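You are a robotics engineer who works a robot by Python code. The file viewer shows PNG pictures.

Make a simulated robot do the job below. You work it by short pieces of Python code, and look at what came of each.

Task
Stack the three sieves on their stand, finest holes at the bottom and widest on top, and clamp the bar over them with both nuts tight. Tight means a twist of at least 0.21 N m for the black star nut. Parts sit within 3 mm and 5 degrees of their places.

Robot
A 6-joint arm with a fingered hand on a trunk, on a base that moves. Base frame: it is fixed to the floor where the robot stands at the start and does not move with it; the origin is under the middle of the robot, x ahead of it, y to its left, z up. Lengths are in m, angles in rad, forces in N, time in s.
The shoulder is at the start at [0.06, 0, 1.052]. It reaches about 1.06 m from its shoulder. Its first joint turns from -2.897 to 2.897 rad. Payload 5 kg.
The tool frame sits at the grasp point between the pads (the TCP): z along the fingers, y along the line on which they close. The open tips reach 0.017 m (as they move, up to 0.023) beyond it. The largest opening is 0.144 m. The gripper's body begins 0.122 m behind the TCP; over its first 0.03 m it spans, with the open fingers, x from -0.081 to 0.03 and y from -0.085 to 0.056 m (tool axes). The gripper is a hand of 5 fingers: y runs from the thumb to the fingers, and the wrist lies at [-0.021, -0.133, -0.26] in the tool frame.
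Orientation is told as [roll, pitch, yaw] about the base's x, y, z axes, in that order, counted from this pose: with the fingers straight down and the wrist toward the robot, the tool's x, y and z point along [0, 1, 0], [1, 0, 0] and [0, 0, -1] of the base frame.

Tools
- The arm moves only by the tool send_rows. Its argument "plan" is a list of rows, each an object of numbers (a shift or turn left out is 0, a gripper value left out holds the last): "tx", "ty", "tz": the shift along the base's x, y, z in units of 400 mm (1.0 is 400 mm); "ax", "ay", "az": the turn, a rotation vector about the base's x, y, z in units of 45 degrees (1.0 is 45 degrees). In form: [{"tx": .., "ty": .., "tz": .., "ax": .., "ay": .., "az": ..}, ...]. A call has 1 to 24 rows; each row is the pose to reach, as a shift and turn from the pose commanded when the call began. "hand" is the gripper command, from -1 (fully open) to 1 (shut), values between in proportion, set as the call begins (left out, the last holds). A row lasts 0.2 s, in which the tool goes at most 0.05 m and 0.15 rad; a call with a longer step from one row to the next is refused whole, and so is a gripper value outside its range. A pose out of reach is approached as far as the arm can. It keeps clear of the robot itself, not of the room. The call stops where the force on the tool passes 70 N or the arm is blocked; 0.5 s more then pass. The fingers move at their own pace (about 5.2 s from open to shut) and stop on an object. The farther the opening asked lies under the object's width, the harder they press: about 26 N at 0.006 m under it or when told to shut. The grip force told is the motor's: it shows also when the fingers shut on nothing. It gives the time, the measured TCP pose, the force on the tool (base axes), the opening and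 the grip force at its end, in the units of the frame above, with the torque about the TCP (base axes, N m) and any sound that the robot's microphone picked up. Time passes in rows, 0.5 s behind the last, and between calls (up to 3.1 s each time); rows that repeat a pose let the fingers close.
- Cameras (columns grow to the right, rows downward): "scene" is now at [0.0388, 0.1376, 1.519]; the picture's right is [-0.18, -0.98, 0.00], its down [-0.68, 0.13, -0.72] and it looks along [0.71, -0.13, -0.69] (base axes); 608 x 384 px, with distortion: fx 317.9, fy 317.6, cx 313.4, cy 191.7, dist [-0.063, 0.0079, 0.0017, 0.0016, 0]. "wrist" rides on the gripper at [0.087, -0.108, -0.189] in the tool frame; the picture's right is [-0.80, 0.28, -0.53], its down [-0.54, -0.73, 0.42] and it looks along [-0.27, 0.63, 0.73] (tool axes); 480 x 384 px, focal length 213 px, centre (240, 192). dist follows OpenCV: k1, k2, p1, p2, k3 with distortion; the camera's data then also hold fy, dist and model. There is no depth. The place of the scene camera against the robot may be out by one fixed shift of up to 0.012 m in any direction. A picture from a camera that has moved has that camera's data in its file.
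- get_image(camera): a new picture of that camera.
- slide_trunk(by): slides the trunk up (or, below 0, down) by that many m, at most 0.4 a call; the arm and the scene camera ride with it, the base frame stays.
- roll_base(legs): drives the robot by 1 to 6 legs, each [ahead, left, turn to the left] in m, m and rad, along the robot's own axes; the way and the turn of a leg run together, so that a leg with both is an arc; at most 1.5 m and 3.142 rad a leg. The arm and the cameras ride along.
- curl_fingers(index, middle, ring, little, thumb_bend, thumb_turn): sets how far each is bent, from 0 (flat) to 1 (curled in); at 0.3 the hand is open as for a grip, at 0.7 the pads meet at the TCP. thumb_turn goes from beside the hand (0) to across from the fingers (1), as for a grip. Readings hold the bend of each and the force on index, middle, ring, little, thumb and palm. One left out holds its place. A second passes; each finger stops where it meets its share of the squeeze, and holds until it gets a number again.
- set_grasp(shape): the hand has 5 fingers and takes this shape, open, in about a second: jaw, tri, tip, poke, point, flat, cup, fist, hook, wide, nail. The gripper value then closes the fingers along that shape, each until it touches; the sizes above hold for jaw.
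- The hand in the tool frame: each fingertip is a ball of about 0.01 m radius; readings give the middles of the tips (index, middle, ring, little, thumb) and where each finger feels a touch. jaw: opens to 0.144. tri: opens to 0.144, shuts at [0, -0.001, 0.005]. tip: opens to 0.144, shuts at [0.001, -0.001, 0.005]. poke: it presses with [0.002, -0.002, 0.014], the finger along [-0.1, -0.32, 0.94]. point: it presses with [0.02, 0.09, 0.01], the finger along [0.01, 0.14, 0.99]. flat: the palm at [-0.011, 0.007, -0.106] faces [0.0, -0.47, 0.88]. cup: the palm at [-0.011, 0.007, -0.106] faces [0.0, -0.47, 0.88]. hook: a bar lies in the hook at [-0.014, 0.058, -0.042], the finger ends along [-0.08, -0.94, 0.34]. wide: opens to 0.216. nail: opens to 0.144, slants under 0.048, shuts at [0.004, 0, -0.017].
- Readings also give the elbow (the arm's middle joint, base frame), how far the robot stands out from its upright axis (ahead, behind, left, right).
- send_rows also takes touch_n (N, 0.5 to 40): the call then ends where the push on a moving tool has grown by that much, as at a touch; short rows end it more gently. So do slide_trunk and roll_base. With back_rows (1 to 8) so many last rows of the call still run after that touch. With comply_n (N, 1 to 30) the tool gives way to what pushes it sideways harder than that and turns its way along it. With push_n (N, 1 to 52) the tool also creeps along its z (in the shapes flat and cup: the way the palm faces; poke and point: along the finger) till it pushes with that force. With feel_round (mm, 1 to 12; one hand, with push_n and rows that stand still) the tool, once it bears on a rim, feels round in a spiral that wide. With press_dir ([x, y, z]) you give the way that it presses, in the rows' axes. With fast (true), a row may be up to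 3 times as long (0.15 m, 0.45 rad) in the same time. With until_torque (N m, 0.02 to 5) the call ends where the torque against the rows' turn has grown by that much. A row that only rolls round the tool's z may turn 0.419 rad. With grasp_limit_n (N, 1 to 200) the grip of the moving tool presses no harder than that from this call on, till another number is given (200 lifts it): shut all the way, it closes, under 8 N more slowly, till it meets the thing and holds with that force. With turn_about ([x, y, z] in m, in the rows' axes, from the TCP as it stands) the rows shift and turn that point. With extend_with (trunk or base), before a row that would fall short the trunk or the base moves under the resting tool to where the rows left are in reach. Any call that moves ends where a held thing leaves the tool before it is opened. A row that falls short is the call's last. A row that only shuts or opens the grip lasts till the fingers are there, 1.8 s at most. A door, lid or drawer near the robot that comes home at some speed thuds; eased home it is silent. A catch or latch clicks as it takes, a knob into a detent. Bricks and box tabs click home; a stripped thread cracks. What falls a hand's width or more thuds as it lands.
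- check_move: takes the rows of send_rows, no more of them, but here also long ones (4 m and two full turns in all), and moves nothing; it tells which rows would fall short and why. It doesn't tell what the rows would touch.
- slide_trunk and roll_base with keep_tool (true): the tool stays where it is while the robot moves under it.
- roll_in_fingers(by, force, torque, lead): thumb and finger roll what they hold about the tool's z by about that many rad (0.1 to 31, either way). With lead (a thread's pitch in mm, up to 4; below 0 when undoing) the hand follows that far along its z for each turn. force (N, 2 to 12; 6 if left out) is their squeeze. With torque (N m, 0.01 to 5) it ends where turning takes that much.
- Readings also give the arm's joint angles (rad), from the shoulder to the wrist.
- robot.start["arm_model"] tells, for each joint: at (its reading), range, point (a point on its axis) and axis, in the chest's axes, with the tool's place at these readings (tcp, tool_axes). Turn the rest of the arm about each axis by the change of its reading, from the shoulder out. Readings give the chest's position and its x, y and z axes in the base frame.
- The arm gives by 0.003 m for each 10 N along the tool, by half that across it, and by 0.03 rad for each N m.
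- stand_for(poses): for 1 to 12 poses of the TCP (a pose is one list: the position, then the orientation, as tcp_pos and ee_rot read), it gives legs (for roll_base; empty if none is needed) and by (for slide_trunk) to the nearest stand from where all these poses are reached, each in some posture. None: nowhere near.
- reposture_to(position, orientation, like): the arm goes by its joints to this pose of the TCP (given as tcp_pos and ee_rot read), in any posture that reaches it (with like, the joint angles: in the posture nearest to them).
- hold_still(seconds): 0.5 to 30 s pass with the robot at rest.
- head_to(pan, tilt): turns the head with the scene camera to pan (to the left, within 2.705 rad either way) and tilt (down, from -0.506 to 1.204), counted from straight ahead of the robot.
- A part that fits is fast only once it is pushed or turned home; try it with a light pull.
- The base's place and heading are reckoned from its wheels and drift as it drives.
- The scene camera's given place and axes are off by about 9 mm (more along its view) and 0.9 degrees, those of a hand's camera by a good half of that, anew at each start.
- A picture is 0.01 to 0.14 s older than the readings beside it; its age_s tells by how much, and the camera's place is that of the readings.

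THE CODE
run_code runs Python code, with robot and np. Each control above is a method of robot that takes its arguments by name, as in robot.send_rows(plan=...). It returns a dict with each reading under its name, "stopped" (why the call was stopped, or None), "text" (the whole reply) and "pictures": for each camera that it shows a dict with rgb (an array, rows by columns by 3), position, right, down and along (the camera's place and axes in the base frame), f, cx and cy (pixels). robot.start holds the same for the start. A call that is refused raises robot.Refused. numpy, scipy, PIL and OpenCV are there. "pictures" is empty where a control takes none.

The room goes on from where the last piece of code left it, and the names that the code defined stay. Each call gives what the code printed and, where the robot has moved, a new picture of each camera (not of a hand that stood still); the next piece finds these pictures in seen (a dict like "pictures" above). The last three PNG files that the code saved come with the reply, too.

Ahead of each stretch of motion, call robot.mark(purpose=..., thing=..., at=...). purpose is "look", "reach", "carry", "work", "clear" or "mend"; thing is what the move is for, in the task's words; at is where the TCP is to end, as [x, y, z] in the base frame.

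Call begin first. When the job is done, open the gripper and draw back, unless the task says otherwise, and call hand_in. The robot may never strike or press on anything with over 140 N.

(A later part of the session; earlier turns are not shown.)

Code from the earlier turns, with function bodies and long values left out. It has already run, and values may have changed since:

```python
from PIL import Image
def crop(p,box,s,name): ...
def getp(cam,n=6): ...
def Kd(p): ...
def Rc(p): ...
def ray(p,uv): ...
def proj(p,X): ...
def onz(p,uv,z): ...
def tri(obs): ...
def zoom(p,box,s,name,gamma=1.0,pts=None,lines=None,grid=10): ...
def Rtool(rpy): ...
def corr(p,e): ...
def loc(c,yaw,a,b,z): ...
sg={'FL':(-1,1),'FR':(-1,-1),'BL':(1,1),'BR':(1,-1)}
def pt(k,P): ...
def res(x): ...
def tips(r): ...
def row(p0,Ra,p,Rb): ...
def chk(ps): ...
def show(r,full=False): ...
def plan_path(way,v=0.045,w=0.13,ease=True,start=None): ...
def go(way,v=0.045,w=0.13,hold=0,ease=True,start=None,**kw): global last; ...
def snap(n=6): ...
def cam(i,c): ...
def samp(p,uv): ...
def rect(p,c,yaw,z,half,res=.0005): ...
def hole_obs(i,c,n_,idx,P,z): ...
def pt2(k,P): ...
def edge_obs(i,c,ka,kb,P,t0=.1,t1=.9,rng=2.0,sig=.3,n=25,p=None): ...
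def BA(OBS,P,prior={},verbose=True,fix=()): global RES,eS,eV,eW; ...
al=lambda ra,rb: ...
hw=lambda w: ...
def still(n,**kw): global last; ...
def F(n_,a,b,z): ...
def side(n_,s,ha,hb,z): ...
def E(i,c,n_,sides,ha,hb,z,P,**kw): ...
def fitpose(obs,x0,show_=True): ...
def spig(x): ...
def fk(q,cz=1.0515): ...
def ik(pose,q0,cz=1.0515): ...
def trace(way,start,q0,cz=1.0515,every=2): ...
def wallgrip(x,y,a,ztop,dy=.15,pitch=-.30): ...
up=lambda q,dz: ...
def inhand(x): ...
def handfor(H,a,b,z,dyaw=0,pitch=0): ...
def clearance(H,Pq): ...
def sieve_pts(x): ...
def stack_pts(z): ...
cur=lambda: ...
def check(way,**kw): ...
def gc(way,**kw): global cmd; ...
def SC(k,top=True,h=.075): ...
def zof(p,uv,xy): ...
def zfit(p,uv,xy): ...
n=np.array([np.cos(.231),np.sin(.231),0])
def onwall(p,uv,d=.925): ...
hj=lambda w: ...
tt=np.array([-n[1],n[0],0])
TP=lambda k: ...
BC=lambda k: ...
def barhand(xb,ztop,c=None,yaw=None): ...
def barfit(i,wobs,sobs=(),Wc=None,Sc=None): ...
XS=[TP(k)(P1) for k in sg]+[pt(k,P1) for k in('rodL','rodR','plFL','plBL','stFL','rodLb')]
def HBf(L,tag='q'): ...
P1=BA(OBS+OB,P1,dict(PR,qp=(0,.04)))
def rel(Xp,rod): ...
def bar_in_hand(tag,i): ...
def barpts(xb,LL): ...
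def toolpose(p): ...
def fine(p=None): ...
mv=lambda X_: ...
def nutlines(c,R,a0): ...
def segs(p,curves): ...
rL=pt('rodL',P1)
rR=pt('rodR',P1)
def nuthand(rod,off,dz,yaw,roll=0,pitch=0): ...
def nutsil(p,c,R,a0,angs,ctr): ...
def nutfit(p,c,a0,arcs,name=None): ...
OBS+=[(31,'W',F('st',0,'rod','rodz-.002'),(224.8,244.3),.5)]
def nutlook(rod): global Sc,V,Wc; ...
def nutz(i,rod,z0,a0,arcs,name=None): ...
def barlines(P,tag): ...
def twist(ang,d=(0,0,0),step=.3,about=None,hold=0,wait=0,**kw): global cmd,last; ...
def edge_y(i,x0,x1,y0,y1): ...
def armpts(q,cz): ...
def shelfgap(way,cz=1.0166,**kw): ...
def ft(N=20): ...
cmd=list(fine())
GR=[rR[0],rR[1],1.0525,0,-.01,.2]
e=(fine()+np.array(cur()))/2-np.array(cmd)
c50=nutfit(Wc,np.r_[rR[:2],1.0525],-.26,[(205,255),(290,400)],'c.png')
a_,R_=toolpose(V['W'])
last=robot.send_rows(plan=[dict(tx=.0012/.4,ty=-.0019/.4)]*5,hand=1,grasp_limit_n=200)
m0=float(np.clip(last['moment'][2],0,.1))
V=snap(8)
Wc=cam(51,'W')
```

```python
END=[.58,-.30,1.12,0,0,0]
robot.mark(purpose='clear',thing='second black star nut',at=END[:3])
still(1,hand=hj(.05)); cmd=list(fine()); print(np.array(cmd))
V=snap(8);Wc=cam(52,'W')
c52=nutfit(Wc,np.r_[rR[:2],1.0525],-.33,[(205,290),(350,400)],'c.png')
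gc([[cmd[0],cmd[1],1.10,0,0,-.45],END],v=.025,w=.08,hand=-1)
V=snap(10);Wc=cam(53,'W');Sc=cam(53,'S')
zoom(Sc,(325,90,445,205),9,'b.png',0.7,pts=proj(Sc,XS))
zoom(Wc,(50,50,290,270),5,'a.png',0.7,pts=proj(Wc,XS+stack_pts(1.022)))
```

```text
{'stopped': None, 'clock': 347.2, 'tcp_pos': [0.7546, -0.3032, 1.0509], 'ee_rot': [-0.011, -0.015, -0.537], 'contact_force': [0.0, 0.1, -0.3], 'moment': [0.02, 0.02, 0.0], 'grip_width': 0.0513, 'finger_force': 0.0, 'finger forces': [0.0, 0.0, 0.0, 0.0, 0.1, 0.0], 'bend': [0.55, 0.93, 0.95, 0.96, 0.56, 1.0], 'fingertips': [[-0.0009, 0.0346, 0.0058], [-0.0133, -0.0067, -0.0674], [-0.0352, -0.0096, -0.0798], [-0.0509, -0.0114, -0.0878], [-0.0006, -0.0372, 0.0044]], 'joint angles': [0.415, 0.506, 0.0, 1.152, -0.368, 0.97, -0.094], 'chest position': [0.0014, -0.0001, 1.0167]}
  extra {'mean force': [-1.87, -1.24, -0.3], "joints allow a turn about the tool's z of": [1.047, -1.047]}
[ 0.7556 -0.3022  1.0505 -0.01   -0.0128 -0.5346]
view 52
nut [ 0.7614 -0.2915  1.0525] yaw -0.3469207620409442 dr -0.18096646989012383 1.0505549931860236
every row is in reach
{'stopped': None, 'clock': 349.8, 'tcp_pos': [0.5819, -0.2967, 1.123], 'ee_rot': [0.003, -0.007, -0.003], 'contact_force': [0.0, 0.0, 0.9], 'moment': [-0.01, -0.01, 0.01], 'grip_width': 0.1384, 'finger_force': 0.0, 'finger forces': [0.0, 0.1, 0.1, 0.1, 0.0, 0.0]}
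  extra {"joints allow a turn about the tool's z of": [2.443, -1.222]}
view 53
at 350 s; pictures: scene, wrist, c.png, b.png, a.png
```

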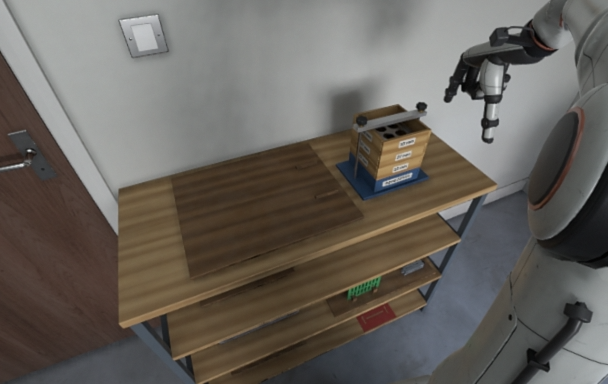

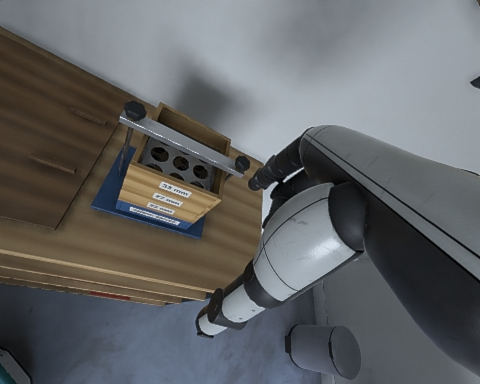

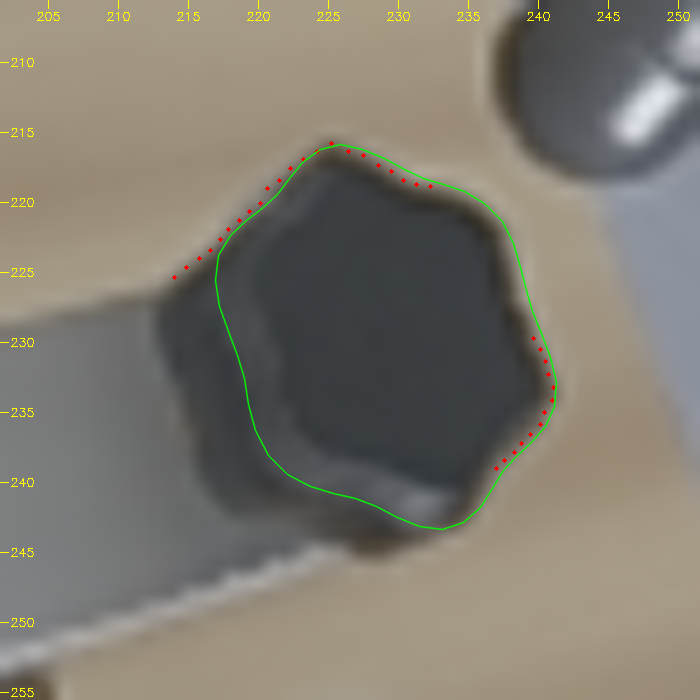

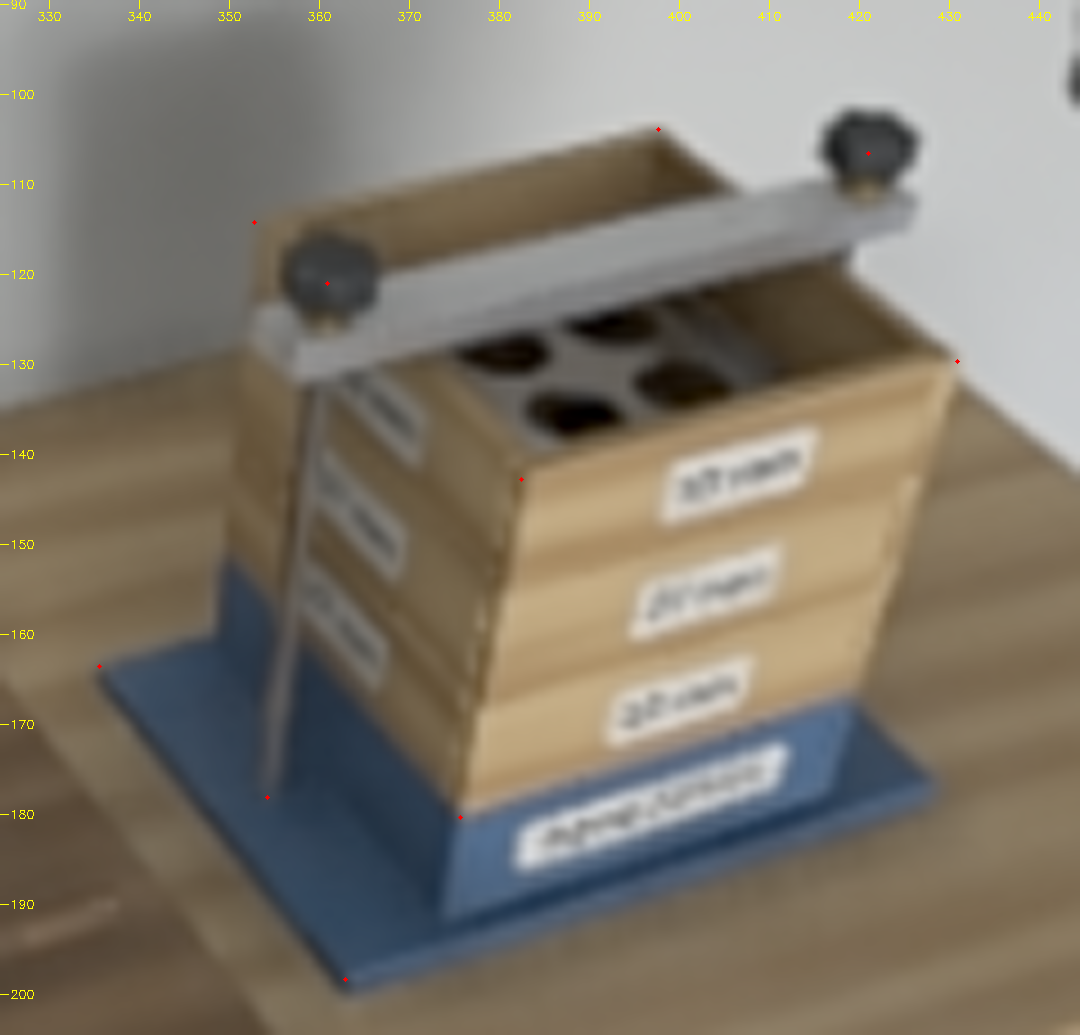

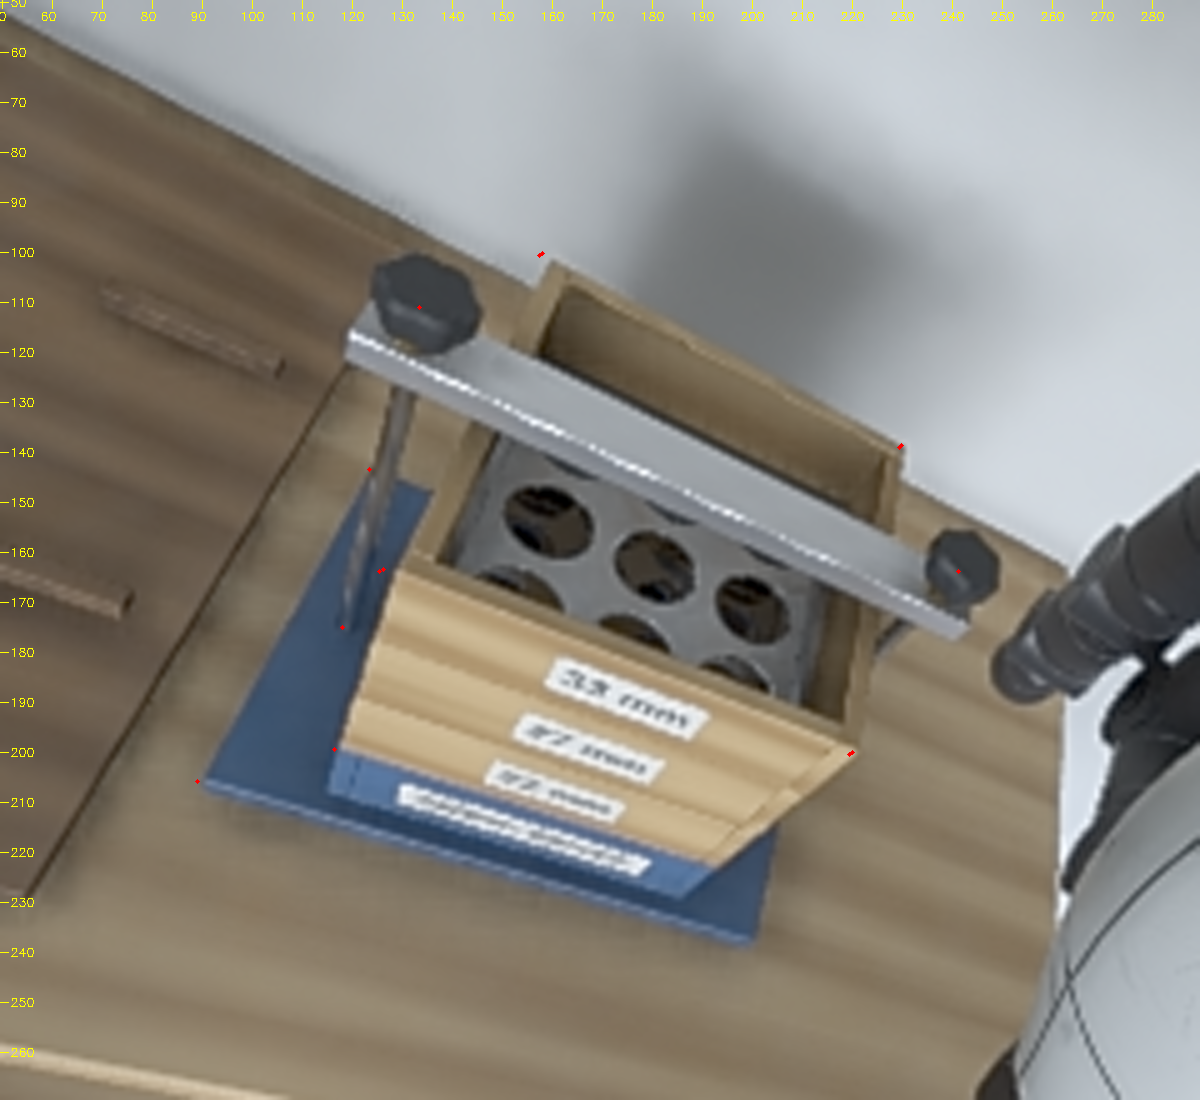

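```python
zoom(Wc,(84,145,154,220),15,'a.png',0.7,grid=5)
zoom(Wc,(175,180,235,245),16,'b.png',0.7,grid=5)
P2=dict(P1,fx=P1['stx'],fy=P1['sty'],fa=P1['sta'],fz=1.022)
FT=lambda k:F('f',f'{sg[k][0]}*sw',f'{sg[k][1]}*sw','fz')
O=[(53,'W','plFL',(90.3,206),.5),(53,'W','plFR',(200.7,237.7),.5),(53,'W','stFL',(117.3,199.3),.5),(53,'W','stFR',(193.7,223.2),.5),(53,'W','rodLb',(119.2,175),.6),
(53,'W',FT('FL'),(128.7,163.7),.4),(53,'W',FT('FR'),(220.6,199.6),.4),(53,'W',FT('BR'),(230.7,139.6),.4),(53,'W',FT('BL'),(160,101.6),.4),
(53,'W',F('st',0,'rod','rodz+.001'),(134.8,110.2),.4),(53,'W',F('st',0,'-rod','rodz+.001'),(242.1,163.2),.4)]
fixk=[k for k in P2 if k not in('fx','fy','fa','fz','stx','sty','sta')]
P2=BA(OBS+O,P2,{},fix=fixk)
d=np.array([P2['fx']-P2['stx'],P2['fy']-P2['sty'],0]);print('top sieve offset',d@n,d@tt,P2['fa']-P2['sta'],[np.round(e,1) for o,e in RES if o[0]==53])
Wc=cam(53,'W')
g1=np.arange(-.085,.085,.00016);g2=np.arange(1.03,.85,-.0002)
Xf=np.array([P2['stx'],P2['sty'],0])-n*.075-g1[None,:,None]*tt+g2[:,None,None]*np.array([0,0,1.])
im=samp(Wc,proj(Wc,Xf.reshape(-1,3)).reshape(len(g2),len(g1),2));im=(255*(im/255)**.7).astype(np.uint8)
for b in(-.075,.075): im[::3,np.argmin(abs(g1-b))]=(255,0,0)
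Image.fromarray(im).save('c.png')
```

```text
eS [-0.0068  0.0054  0.0112  0.0033  0.0032  0.0023] 
eW [0.0007 0.0035 0.0004 0.0014 0.003  0.0007] [0.0003 0.0003 0.0003 0.0008 0.0008 0.0006] 0.6097365960614081
stx 0.7381±0.0002 | sty -0.1992±0.0002 | sta 0.2330±0.0015 | fx 0.7405±0.0011 | fy -0.2005±0.0005 | fa 0.2270±0.0039 | fz 1.0182±0.0013
top sieve offset 0.0020890168402109867 -0.0018254093327128324 -0.006083365139753744 [array([-0.3, -0.5]), array([0.3, 0.4]), array([ 0.1, -0.2]), array([-0.7,  0.1]), array([-0.4, -0.2]), array([ 0.1, -0.1]), array([-0. ,  0.3]), array([-0.1, -0.1]), array([-0., -0.]), array([-0.2,  0.3]), array([0.1, 0.1])]
at 350 s; pictures: a.png, b.png, c.png
```

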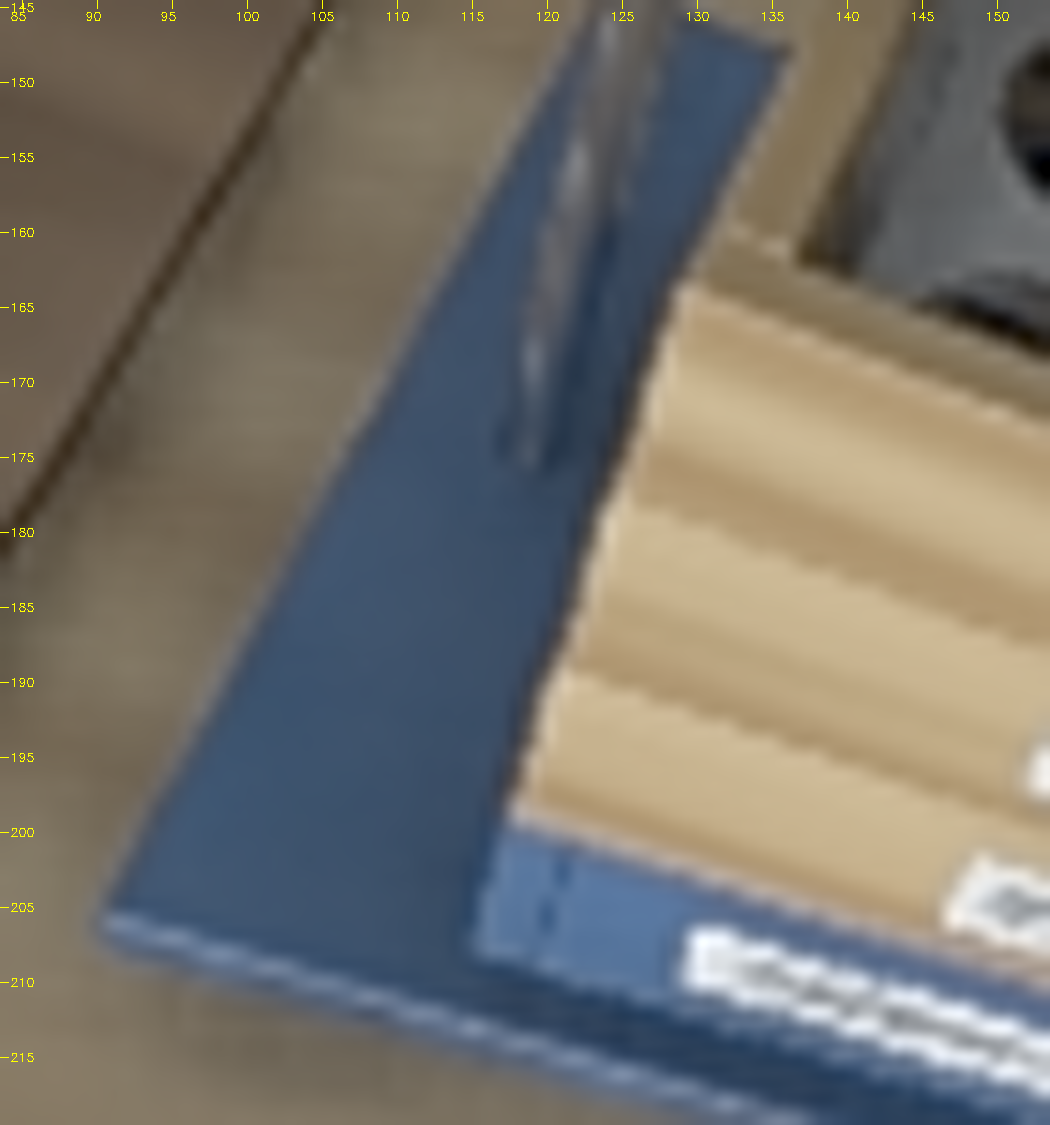

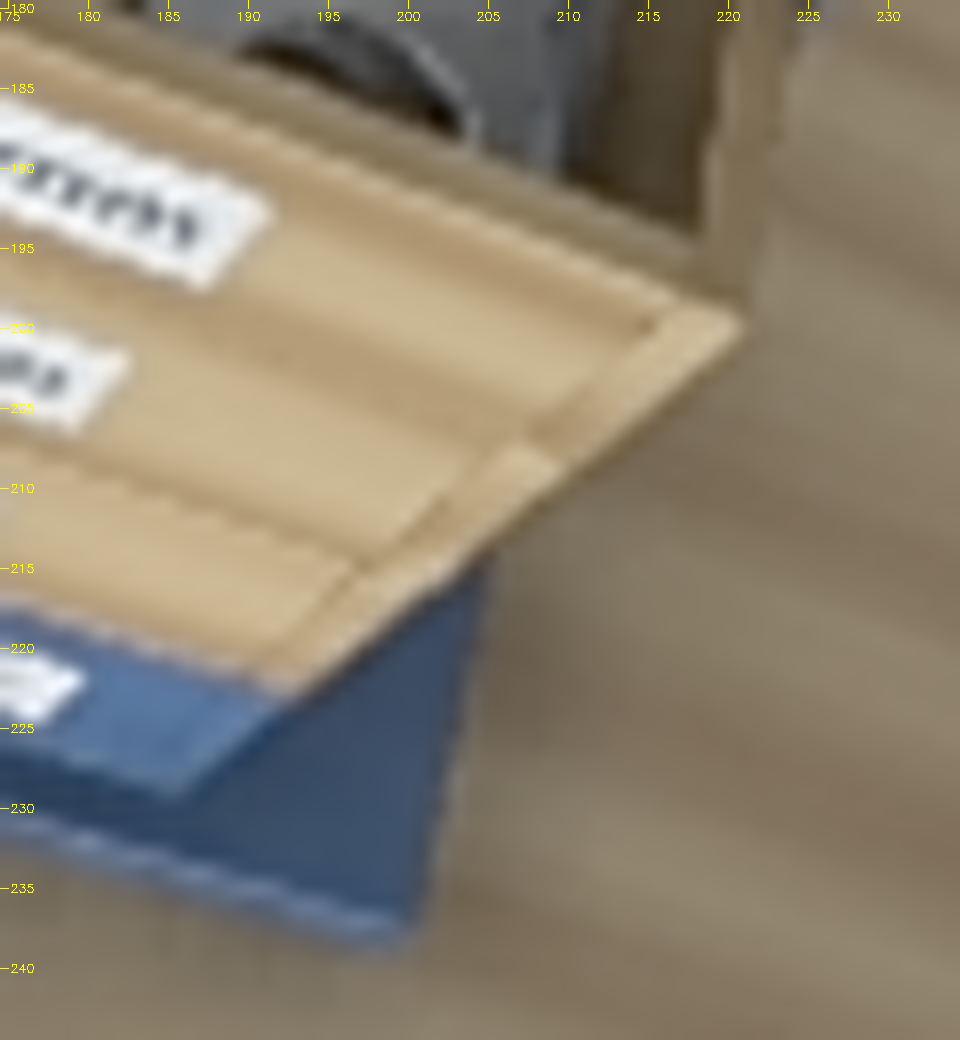

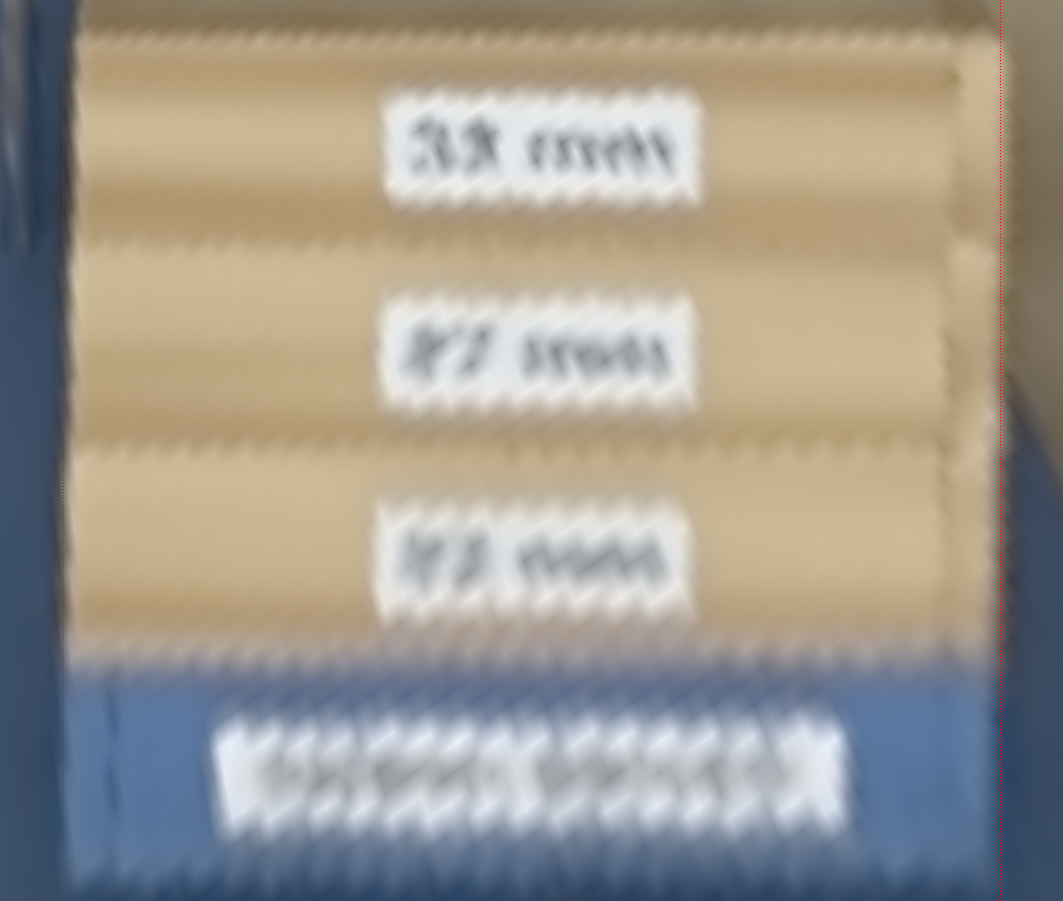

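```python
O+=[(53,'S',FT('FL'),(382.7,142.3),.5),(53,'S',FT('FR'),(431.3,129.6),.5),(53,'S',FT('BR'),(398.2,103.4),.5),(53,'S','plFL',(363,198.4),.5),(53,'S','plBL',(335.5,163.7),.5),(53,'S','stFL',(375.4,180.3),.5)]
P2['fz']=1.022
P2=BA(OBS+O,P2,{},fix=fixk+['fz'],verbose=False)
d=np.array([P2['fx']-P2['stx'],P2['fy']-P2['sty'],0]);print('top sieve offset',d@n,d@tt,np.degrees(P2['fa']-P2['sta']))
```

```text
top sieve offset -0.0005765559713161682 -0.0016255258541432182 -0.37707264085186165
at 350 s; pictures: none, as the robot has not moved
```

Request:
hand_in()

```text
Handed in.
```

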